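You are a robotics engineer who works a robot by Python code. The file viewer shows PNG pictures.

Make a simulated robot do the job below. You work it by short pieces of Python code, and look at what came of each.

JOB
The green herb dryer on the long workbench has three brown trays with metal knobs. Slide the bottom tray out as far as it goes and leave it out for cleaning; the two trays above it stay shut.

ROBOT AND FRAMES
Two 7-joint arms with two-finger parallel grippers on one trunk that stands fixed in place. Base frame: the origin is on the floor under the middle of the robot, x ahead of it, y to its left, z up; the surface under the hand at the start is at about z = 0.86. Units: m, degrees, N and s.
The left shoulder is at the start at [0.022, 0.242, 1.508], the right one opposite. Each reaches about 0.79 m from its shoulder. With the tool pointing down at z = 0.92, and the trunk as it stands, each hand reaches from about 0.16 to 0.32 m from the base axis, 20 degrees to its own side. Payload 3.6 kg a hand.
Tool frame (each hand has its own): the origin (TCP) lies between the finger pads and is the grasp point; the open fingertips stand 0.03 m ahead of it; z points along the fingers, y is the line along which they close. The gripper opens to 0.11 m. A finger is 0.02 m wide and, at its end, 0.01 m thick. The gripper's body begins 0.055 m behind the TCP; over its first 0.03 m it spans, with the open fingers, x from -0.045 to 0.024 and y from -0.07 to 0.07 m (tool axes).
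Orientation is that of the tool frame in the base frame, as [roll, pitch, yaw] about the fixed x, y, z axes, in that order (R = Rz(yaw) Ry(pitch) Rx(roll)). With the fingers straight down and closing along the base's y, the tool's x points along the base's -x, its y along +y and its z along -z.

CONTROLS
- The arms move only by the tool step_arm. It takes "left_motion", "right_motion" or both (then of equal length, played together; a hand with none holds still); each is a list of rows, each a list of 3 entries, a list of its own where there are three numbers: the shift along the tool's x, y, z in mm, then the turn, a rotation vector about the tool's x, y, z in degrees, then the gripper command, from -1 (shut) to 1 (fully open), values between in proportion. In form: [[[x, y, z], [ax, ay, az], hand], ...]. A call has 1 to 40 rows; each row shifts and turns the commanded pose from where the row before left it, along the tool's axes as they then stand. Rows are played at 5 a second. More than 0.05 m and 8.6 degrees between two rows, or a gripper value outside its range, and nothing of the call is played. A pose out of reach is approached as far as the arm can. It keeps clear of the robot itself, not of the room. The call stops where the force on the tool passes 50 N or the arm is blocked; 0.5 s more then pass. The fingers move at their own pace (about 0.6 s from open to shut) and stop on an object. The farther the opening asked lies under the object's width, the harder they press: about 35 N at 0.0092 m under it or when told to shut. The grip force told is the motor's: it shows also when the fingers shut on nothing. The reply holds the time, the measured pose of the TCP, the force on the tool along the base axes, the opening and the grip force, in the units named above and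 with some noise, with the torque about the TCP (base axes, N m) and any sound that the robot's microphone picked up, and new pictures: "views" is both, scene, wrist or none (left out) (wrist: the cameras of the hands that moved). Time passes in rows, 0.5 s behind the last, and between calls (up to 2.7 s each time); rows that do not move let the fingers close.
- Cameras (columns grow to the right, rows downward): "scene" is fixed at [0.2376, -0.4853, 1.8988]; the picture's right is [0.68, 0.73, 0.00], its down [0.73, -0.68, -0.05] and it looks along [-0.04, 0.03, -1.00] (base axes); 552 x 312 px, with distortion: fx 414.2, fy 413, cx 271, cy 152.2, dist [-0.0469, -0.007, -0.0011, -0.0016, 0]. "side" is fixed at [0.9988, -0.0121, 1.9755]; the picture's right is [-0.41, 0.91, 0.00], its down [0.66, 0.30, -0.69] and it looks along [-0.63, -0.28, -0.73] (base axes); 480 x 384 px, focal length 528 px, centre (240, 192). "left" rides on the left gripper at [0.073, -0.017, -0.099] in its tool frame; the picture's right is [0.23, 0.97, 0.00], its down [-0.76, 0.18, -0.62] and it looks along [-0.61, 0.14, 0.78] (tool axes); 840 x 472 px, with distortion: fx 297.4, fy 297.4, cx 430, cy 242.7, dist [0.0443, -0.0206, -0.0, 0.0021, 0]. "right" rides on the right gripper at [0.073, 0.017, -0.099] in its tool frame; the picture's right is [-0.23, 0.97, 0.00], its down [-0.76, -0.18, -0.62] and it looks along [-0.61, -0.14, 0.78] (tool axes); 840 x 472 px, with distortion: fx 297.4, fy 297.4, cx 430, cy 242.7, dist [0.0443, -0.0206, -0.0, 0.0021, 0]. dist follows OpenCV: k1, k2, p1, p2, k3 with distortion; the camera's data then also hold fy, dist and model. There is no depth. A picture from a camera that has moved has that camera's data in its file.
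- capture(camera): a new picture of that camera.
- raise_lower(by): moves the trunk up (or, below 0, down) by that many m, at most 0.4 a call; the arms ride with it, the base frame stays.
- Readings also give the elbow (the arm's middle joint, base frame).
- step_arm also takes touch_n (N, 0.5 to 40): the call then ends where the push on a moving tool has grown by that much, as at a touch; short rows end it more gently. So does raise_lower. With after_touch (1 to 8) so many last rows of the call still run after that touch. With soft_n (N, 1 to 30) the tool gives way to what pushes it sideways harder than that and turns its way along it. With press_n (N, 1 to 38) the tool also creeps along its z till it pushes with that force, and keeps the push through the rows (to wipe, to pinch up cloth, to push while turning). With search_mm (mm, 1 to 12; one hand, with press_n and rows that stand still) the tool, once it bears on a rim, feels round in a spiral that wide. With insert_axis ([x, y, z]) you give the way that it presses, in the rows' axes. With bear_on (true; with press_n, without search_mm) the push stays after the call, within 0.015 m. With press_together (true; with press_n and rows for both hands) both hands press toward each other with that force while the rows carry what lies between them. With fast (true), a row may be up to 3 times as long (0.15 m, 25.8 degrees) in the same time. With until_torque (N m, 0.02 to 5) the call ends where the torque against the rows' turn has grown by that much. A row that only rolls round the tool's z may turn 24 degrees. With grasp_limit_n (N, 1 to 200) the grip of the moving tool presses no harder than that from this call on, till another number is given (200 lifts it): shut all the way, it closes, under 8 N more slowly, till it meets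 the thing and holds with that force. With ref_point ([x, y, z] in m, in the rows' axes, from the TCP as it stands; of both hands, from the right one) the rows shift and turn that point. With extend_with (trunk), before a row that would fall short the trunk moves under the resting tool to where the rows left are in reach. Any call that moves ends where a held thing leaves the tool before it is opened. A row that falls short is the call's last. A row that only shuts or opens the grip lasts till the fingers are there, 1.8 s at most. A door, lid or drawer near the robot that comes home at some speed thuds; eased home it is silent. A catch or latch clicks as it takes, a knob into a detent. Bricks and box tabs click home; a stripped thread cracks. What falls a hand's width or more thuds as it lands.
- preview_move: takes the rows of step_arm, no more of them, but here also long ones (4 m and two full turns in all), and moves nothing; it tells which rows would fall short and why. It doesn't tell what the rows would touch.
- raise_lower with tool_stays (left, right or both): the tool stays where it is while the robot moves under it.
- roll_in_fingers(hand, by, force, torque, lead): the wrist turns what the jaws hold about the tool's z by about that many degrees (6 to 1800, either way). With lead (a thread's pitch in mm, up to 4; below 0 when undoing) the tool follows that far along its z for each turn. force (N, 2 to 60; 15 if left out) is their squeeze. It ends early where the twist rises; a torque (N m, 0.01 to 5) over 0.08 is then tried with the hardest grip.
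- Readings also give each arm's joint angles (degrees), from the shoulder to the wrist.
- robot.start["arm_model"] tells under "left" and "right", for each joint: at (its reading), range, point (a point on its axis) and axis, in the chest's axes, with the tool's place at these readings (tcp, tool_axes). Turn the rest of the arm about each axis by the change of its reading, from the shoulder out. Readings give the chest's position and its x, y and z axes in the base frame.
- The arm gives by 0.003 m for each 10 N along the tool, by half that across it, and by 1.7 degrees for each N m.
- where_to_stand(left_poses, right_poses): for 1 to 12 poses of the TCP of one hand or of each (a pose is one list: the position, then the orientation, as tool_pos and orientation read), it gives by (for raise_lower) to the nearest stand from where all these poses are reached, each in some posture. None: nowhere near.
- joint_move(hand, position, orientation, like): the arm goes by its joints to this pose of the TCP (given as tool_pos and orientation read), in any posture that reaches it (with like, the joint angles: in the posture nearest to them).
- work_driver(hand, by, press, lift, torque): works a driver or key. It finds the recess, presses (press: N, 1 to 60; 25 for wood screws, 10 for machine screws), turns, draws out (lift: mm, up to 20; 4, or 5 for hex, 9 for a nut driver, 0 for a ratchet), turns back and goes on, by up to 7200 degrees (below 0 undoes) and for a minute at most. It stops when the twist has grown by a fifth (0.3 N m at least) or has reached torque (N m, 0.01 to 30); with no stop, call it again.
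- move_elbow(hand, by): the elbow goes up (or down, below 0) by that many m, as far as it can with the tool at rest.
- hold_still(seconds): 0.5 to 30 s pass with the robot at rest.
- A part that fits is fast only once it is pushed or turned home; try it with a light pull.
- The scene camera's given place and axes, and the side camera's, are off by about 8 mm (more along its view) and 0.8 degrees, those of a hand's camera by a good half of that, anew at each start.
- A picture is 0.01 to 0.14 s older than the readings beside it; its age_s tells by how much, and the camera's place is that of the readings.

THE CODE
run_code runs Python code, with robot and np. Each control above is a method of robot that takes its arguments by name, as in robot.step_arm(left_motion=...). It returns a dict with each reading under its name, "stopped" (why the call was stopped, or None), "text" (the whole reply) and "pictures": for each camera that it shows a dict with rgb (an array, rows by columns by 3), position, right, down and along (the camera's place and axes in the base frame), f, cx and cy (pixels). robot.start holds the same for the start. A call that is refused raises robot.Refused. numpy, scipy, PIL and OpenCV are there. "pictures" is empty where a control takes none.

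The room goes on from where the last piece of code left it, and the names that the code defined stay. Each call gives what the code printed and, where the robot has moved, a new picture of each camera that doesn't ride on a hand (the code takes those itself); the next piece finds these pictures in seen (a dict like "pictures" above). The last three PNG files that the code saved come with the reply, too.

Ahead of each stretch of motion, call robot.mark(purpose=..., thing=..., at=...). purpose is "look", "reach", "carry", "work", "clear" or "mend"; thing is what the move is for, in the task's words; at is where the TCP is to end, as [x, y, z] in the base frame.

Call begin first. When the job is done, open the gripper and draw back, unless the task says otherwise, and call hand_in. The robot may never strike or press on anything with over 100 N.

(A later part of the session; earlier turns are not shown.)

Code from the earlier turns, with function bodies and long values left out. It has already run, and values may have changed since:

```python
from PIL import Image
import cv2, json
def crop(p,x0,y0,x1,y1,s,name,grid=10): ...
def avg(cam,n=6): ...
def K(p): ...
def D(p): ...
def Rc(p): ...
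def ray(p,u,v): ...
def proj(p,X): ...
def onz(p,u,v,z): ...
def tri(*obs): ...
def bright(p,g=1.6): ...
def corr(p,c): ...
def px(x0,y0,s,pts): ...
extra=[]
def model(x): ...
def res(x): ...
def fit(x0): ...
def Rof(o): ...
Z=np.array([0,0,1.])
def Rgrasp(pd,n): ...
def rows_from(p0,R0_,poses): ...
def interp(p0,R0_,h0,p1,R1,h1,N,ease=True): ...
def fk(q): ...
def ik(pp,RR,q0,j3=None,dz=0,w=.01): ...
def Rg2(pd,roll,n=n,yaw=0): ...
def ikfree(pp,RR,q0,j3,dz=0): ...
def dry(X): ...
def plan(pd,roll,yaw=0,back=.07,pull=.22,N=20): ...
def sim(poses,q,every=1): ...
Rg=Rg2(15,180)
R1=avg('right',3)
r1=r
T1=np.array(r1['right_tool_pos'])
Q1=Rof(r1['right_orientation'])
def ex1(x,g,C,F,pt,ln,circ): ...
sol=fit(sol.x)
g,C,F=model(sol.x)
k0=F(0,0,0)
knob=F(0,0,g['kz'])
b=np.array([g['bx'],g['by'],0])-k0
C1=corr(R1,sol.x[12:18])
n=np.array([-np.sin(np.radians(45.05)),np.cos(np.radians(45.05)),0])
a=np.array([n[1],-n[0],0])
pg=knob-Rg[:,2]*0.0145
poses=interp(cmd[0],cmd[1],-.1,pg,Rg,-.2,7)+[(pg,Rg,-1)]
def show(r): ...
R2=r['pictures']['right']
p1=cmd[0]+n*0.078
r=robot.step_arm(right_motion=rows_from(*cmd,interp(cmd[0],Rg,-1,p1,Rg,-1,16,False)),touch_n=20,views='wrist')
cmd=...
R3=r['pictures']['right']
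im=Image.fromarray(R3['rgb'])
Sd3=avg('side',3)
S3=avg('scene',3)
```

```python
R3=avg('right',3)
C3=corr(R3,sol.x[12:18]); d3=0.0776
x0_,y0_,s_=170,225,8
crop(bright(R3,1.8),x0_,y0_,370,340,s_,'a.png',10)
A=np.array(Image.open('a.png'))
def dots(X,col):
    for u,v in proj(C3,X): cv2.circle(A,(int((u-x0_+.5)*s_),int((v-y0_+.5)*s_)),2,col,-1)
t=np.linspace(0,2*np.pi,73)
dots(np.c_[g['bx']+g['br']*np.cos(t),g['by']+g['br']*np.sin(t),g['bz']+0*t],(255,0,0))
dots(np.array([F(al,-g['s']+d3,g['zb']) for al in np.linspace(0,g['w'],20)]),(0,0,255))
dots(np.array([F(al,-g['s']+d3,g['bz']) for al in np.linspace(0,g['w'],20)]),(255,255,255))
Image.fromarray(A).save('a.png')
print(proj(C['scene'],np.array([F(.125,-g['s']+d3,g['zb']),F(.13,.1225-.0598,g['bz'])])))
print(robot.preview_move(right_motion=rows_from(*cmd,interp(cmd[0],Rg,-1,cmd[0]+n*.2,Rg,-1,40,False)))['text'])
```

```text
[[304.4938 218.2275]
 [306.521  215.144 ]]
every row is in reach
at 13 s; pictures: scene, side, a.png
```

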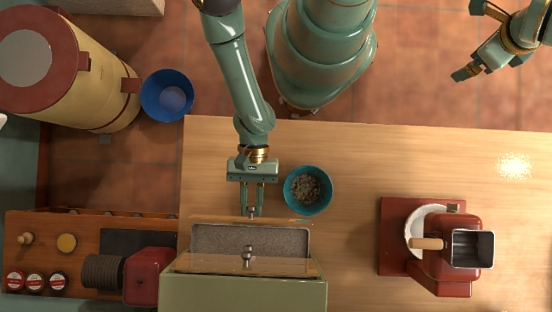

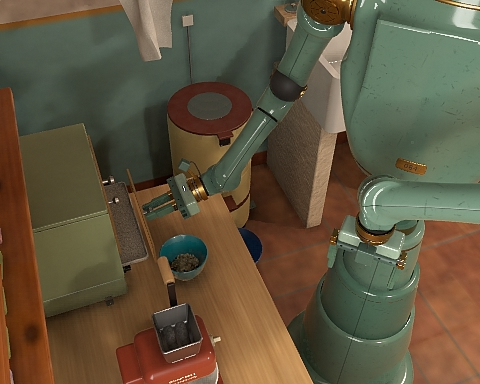

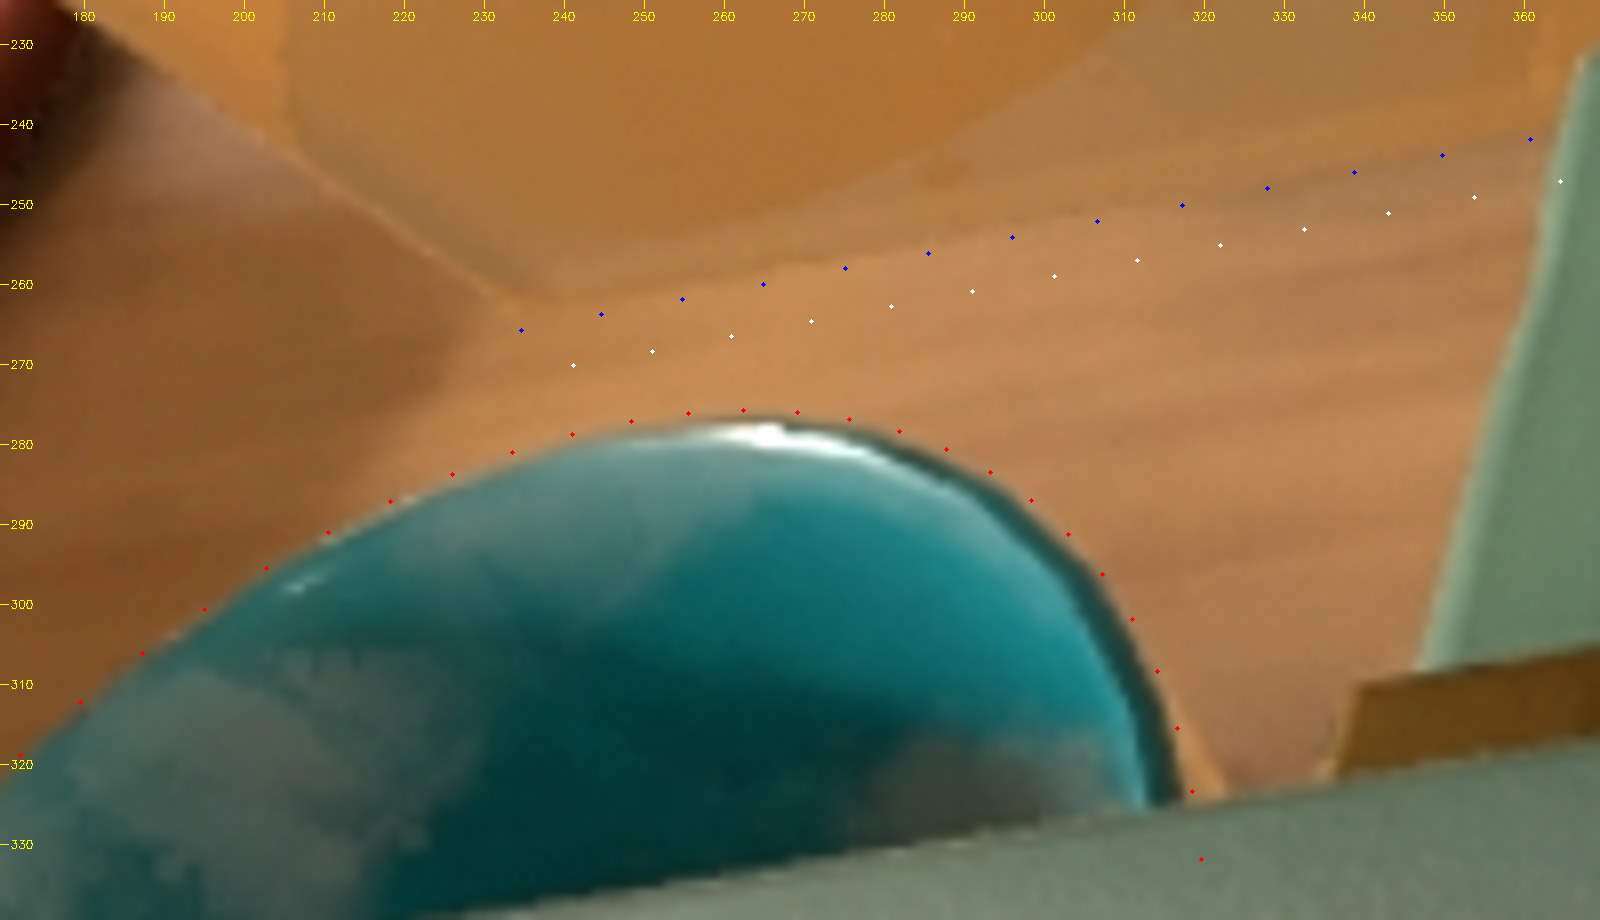

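```python
def bowl_top(p):
    im=p['rgb'][150:195,275:340].astype(float); m=(im[...,2]>im[...,0]+10); ys,xs=np.nonzero(m); return ys.min()+150,xs.min()+275,xs.max()+275
nn=n+a*0.003; nn/=np.linalg.norm(nn)
b0=bowl_top(S3)
robot.mark(purpose='work',thing='bottom tray of the herb dryer',at=(cmd[0]+nn*.12).round(4).tolist())
p1=cmd[0]+nn*0.02
r=robot.step_arm(right_motion=rows_from(*cmd,interp(cmd[0],Rg,-1,p1,Rg,-1,4,False)),touch_n=12,views='scene')
b1=bowl_top(r['pictures']['scene']); print(b0,b1); show(r)
if r['stopped'] is None and np.abs(np.subtract(b0,b1)).max()<=1:
    cmd=(p1.copy(),Rg.copy()); p1=cmd[0]+nn*0.18
    r=robot.step_arm(right_motion=rows_from(*cmd,interp(cmd[0],Rg,-1,p1,Rg,-1,36,False)),touch_n=12,soft_n=8,views='wrist')
    show(r)
r4=r
R4=avg('right',2); im=Image.fromarray(R4['rgb']); im.resize((im.width*2,im.height*2),Image.LANCZOS).save('right4.png')
Sd4=avg('side',2); S4=avg('scene',2)
crop(bright(Sd4,1.5),10,110,290,320,5,'a.png',10); crop(bright(S4,1.2),150,80,350,312,5,'b.png',10)
```

```text
(np.int64(165), np.int64(283), np.int64(331)) (np.int64(165), np.int64(283), np.int64(331))
clock: 14.6
right_tool_pos: [0.2494, -0.5454, 0.9716]
right_orientation: [-179.9, -75.0, -44.8]
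right_wrist_force: [2.6, 1.6, -0.6]
right_wrist_torque: [0.22, 0.02, 0.21]
right_opening: 0.0215
right_grip_force: 35.1
right_joint angles: [-23.0, 14.9, 12.8, 69.3, 61.2, 36.3, 134.8]
right_elbow: [-0.0732, -0.3277, 1.2217]
right joints allow a turn about the tool's z of: [40.0, -220.0]
stopped None
tcp along/out/z [0.0011 0.1108 0.9716] force along/out/z 2.969230283152671 -0.7096981933252398 -0.6
clock: 19.4
right_tool_pos: [0.1837, -0.4801, 0.9716]
right_orientation: [-179.9, -75.2, -45.0]
right_wrist_force: [3.5, -1.0, -0.3]
right_wrist_torque: [0.21, 0.11, 0.06]
right_opening: 0.0215
right_grip_force: 34.5
right_joint angles: [-34.2, 8.1, 10.0, 78.9, 55.7, 44.1, 133.2]
right_elbow: [-0.1287, -0.288, 1.2376]
right joints allow a turn about the tool's z of: [50.0, -110.0]
stopped in row 22 (right hand): the force on the tool changed by as much as was asked; the commanded pose now lies on the row's line, as far along as the tool got
stopped stopped in row 22 (right hand): the force on the tool changed by as much as was asked; the commanded pose now lies on the row's line, as far along as the tool got
tcp along/out/z [0.0009 0.2035 0.9716] force along/out/z 1.7649894783667455 -3.1835219712222322 -0.3
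at 19 s; pictures: scene, side, right4.png, a.png, b.png
```

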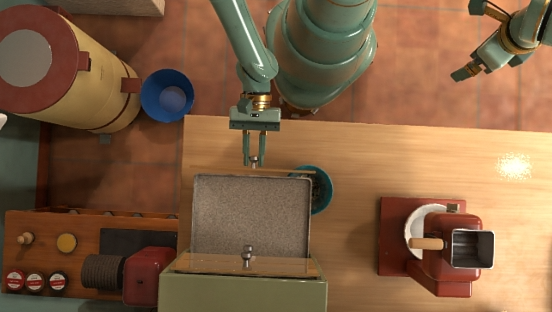

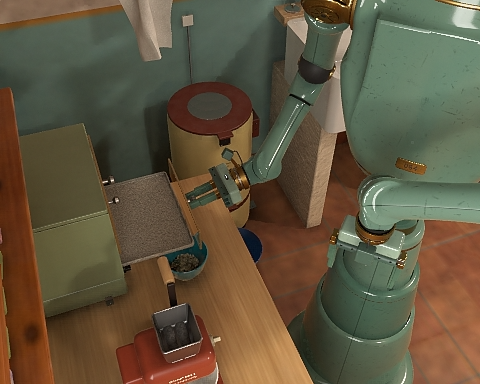

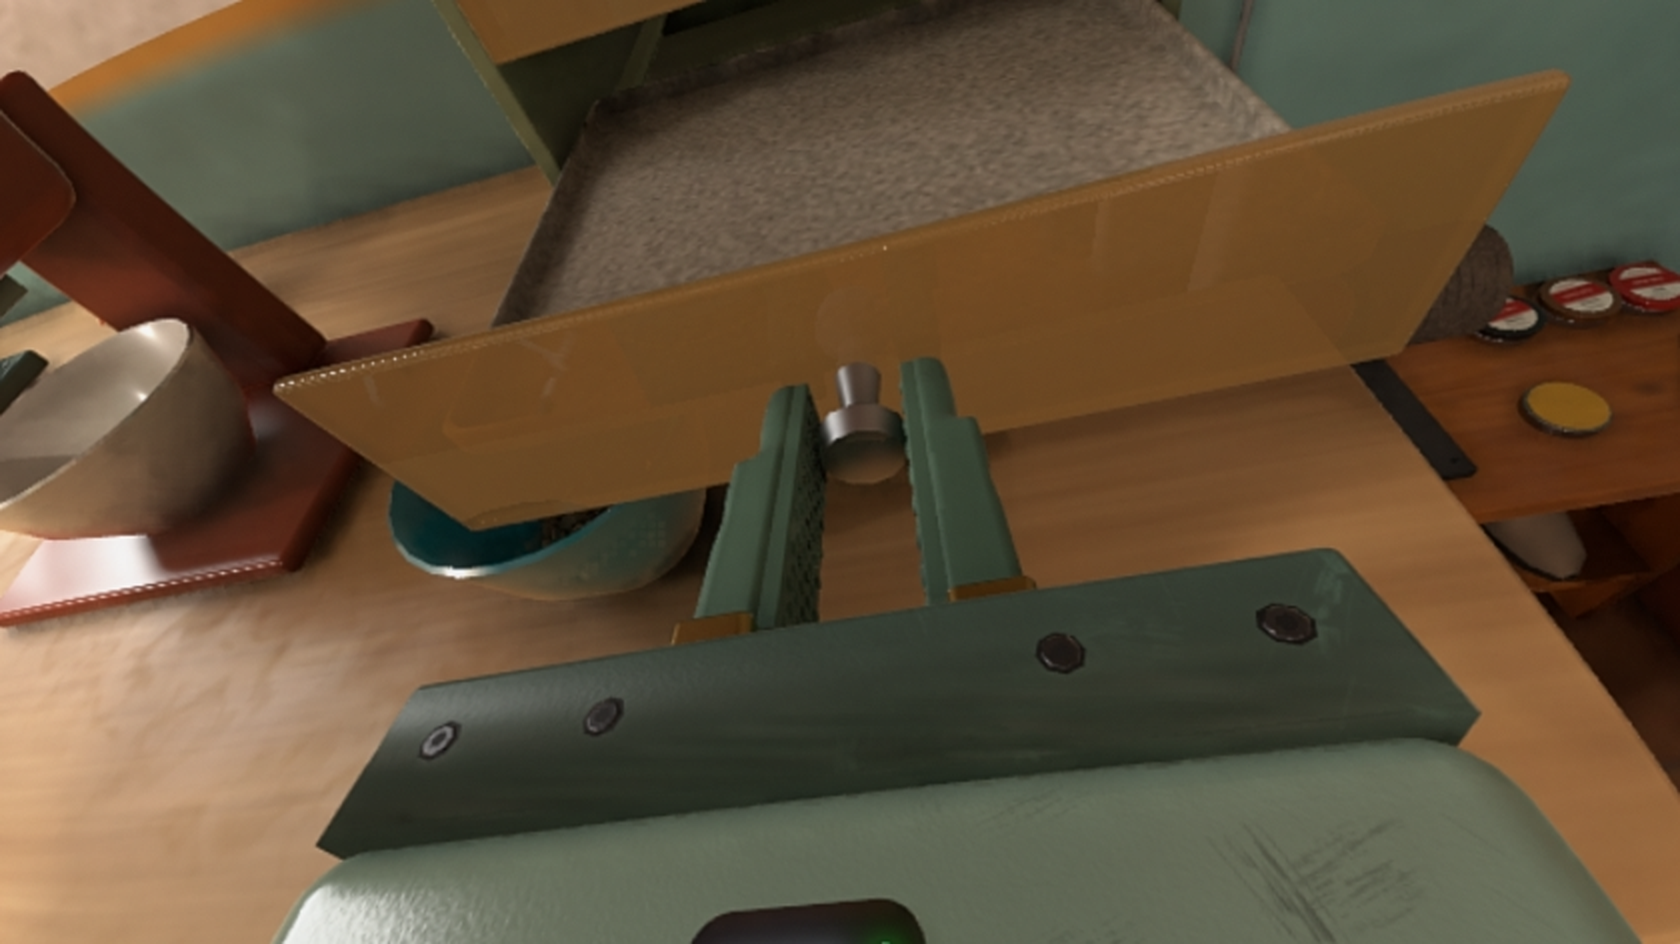

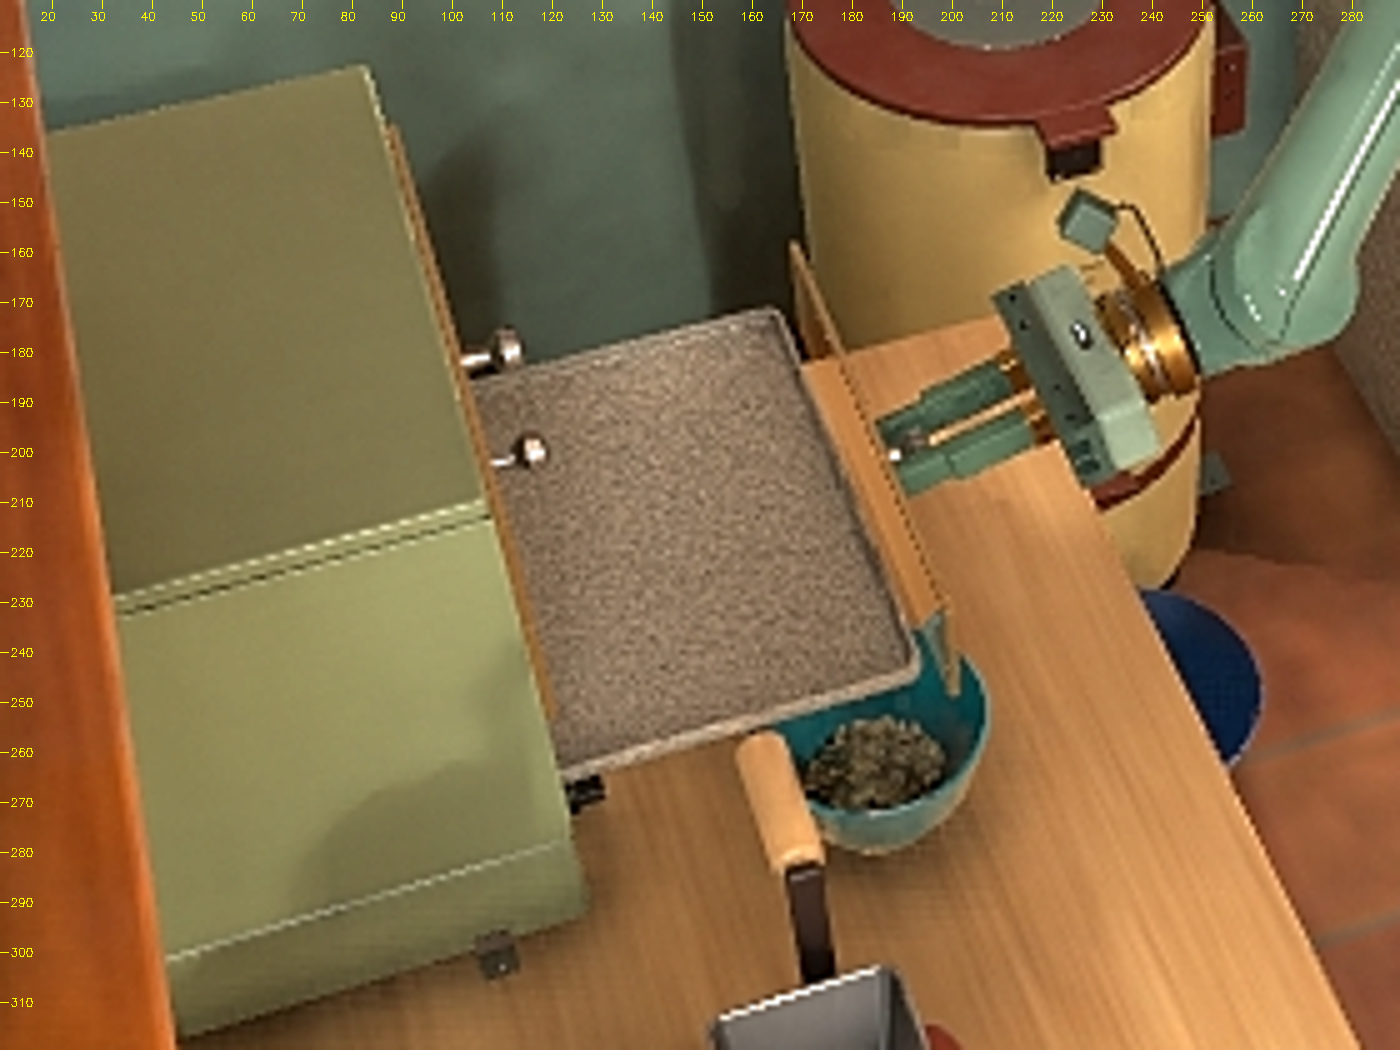

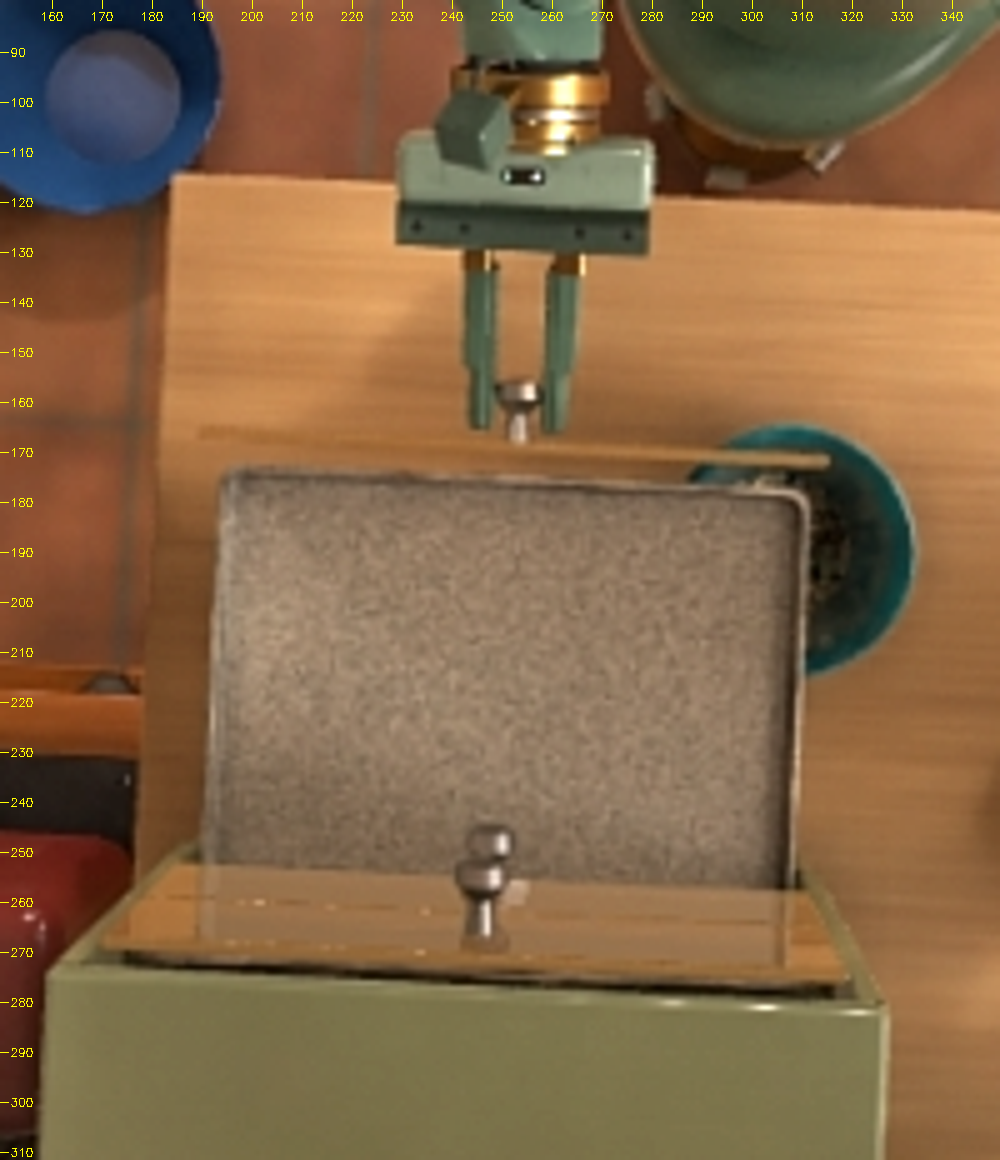

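```python
C4=corr(R4,sol.x[12:18]); print('tray back corner',dry(onz(C4,298,50,0.952)))
T4=np.array(r4['right_tool_pos']); Q4=Rof(r4['right_orientation'])
robot.mark(purpose='work',thing='bottom tray of the herb dryer',at=T4.round(4).tolist())
st=(Q4.T@nn*1.5).round(3).tolist()
r=robot.step_arm(right_motion=[[st,[0,0,0],-1]]*8,touch_n=16,views='wrist')
show(r); r5=r
R5=r['pictures']['right']; im=Image.fromarray(R5['rgb']); im.resize((im.width*2,im.height*2),Image.LANCZOS).save('right5.png')
```

```text
tray back corner [[ 0.1472 -0.1274  0.952 ]]
clock: 21.4
right_tool_pos: [0.1837, -0.48, 0.9717]
right_orientation: [-179.9, -75.2, -45.0]
right_wrist_force: [2.7, -2.8, 1.0]
right_wrist_torque: [0.08, -0.22, 0.31]
right_opening: 0.0215
right_grip_force: 34.6
right_joint angles: [-34.3, 8.1, 9.9, 79.0, 55.8, 44.2, 133.1]
right_elbow: [-0.1297, -0.2901, 1.2372]
right joints allow a turn about the tool's z of: [50.0, -110.0]
stopped in row 8 (right hand): the force on the tool changed by as much as was asked; the commanded pose now lies on the row's line, as far along as the tool got
stopped stopped in row 8 (right hand): the force on the tool changed by as much as was asked; the commanded pose now lies on the row's line, as far along as the tool got
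tcp along/out/z [0.001  0.2035 0.9717] force along/out/z -0.07410451967435559 -3.889024108971791 1.0
at 21 s; pictures: scene, side, right5.png
```

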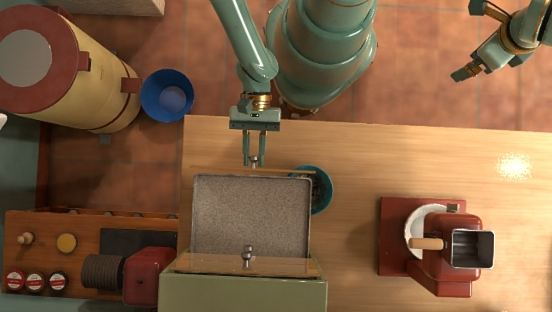

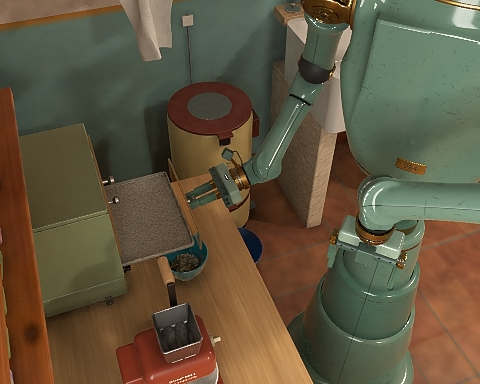

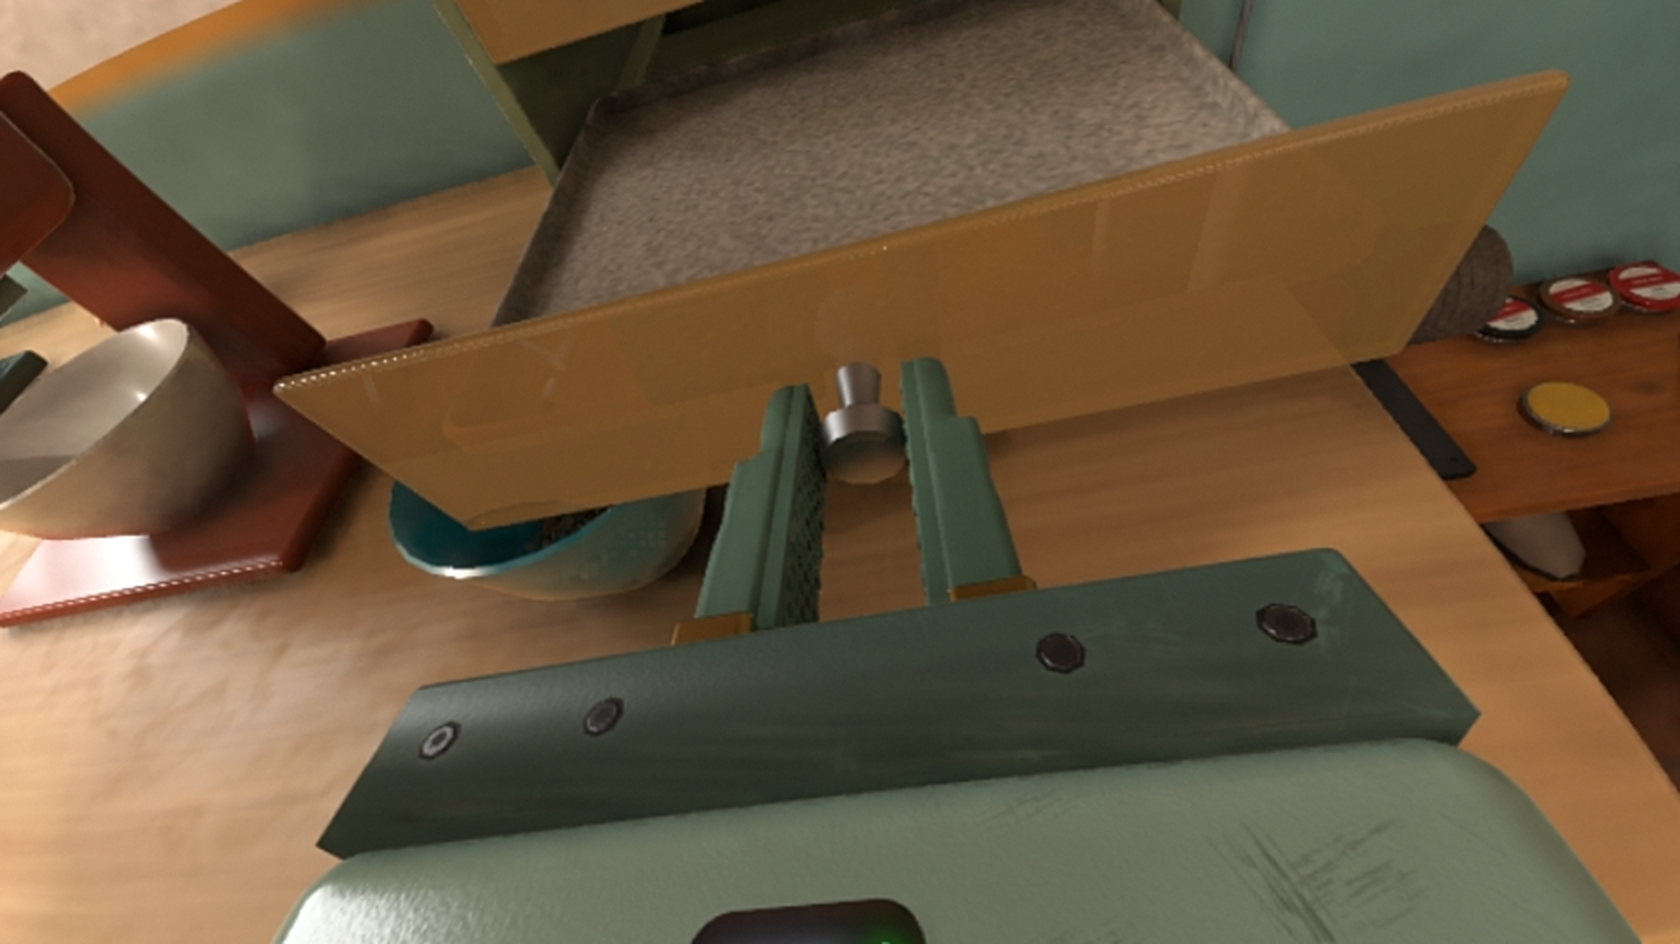

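```python
T5=np.array(r5['right_tool_pos']); Q5=Rof(r5['right_orientation'])
poses=[(T5,Q5,0.0)]
N=8
for i in range(1,N+1):
    s=(1-np.cos(np.pi*i/N))/2
    poses.append((T5+n*0.065*(1-(1-s)**1.6)+Z*0.075*s**1.4-a*0.035*s**2.5,Q5,min(1,0.25*i)))
rows=rows_from(T5,Q5,poses)
pv=robot.preview_move(right_motion=rows)['text']; print(pv)
if pv.startswith('every row'):
    robot.mark(purpose='clear',thing='metal knob of the bottom tray',at=poses[-1][0].round(4).tolist())
    r=robot.step_arm(right_motion=rows,views='wrist'); show(r)
    R6=r['pictures']['right']; im=Image.fromarray(R6['rgb']); im.resize((im.width*2,im.height*2),Image.LANCZOS).save('right6.png')
    Sd6=avg('side',2); S6=avg('scene',2)
    crop(bright(Sd6,1.5),10,110,290,320,5,'a.png',10); crop(bright(S6,1.2),150,80,350,312,5,'b.png',10)
```

```text
every row is in reach
clock: 24.7
right_tool_pos: [0.1097, -0.4566, 1.0469]
right_orientation: [180.0, -75.5, -45.0]
right_wrist_force: [-0.1, -0.6, -0.6]
right_wrist_torque: [0.01, -0.01, 0.03]
right_opening: 0.1099
right_grip_force: 0.0
right_joint angles: [-53.7, 3.7, 12.1, 101.5, 58.7, 43.1, 129.4]
right_elbow: [-0.2139, -0.2698, 1.3003]
right joints allow a turn about the tool's z of: [50.0, -90.0]
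stopped None
tcp along/out/z [-0.0347  0.2724  1.0469] force along/out/z -0.49528309185639424 -0.3531213090726338 -0.6
at 25 s; pictures: scene, side, right6.png, a.png, b.png
```

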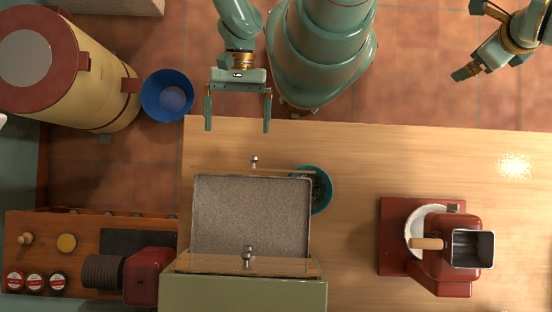

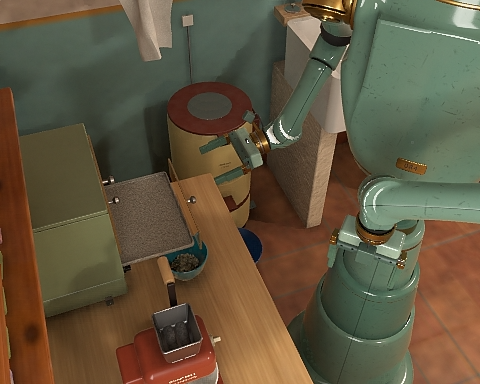

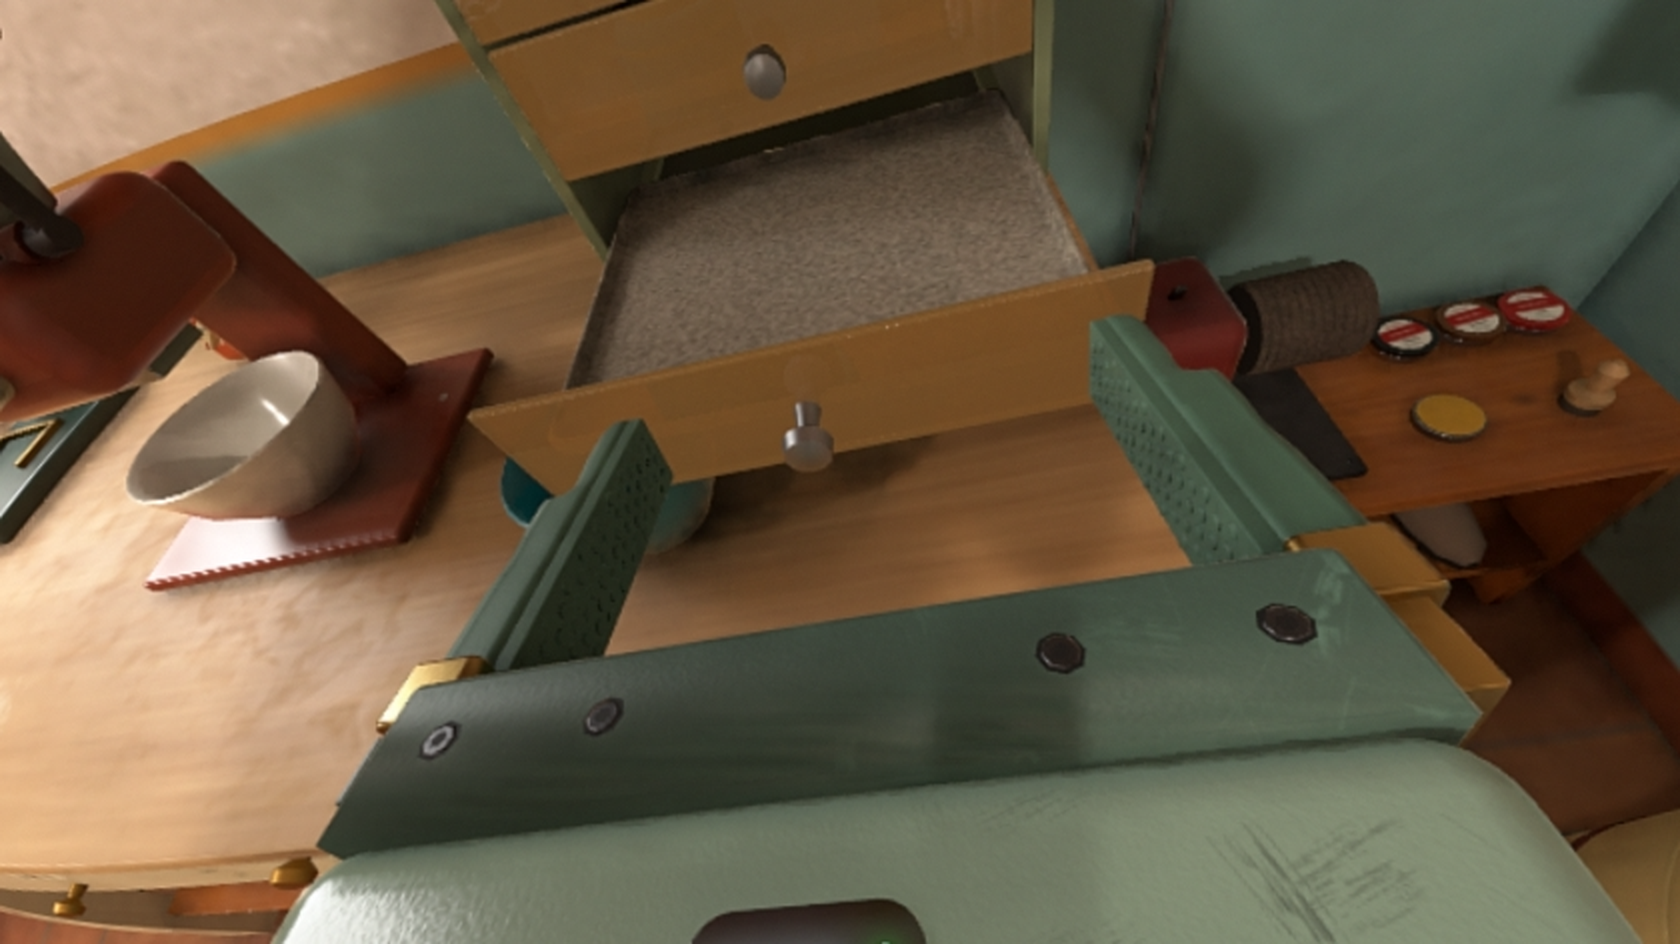

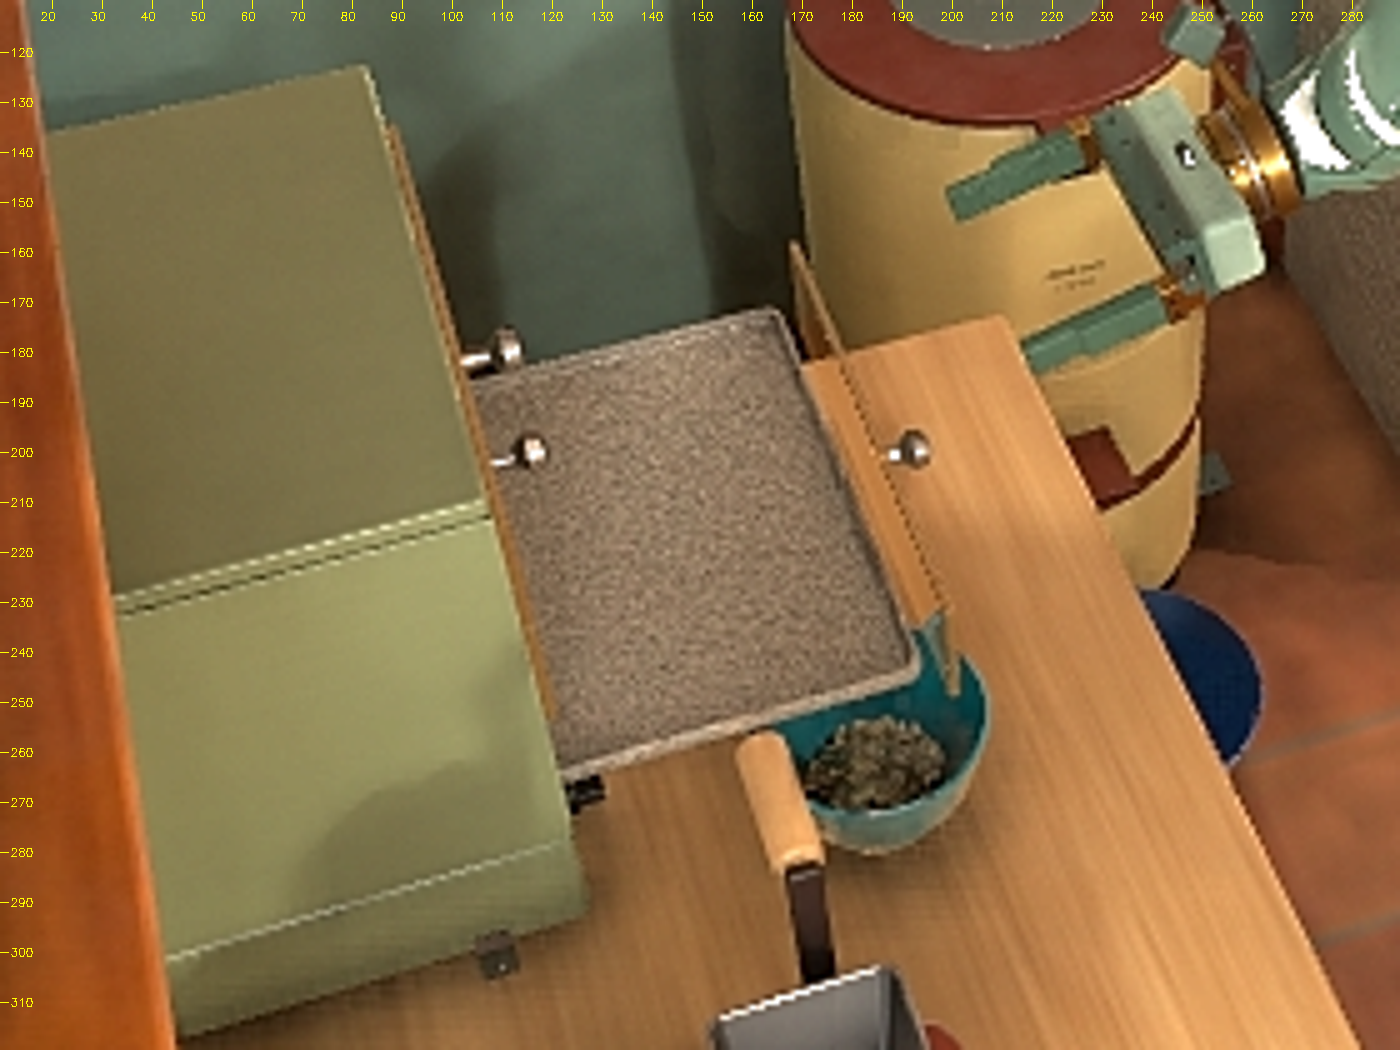

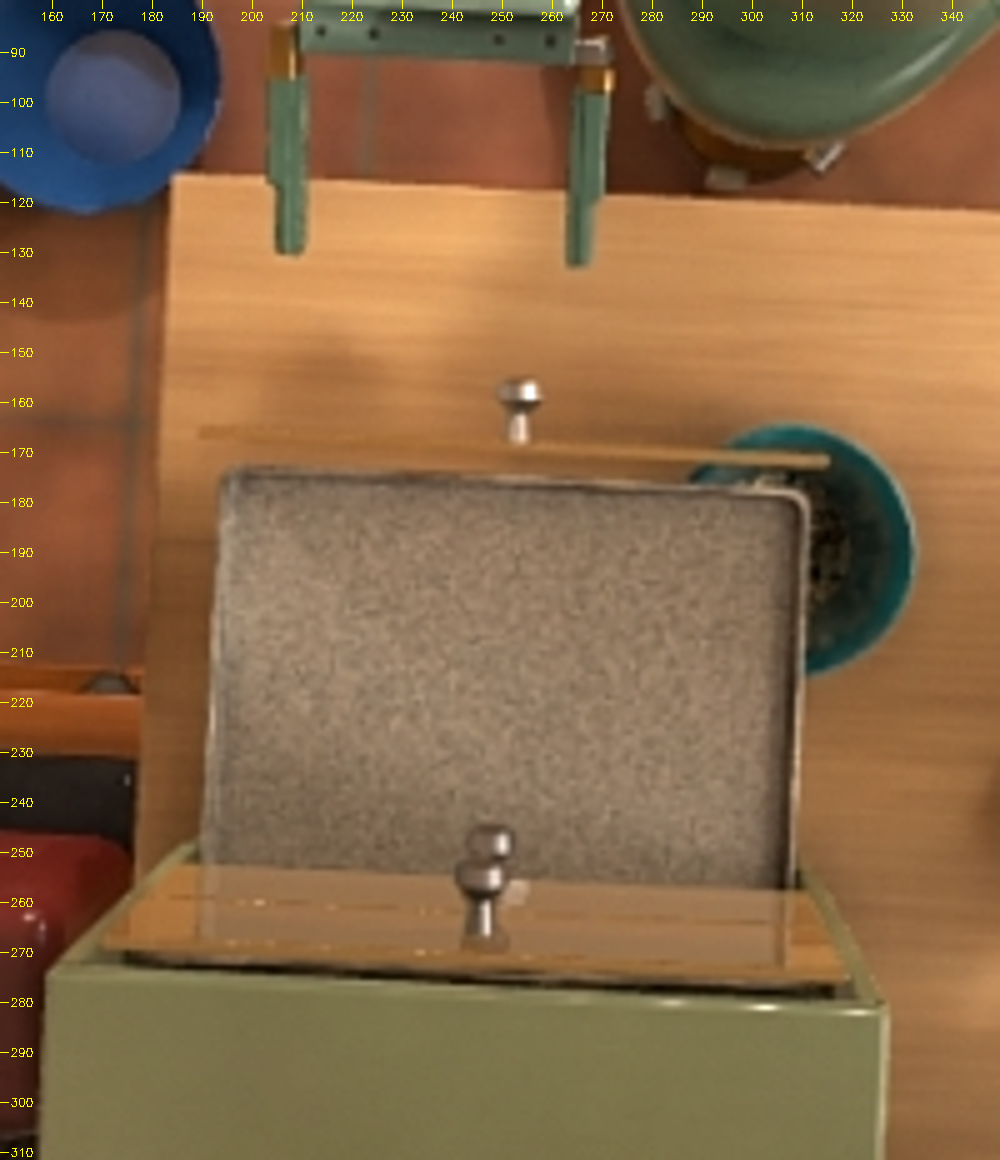

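Request:
hand_in()

```text
Handed in.
```

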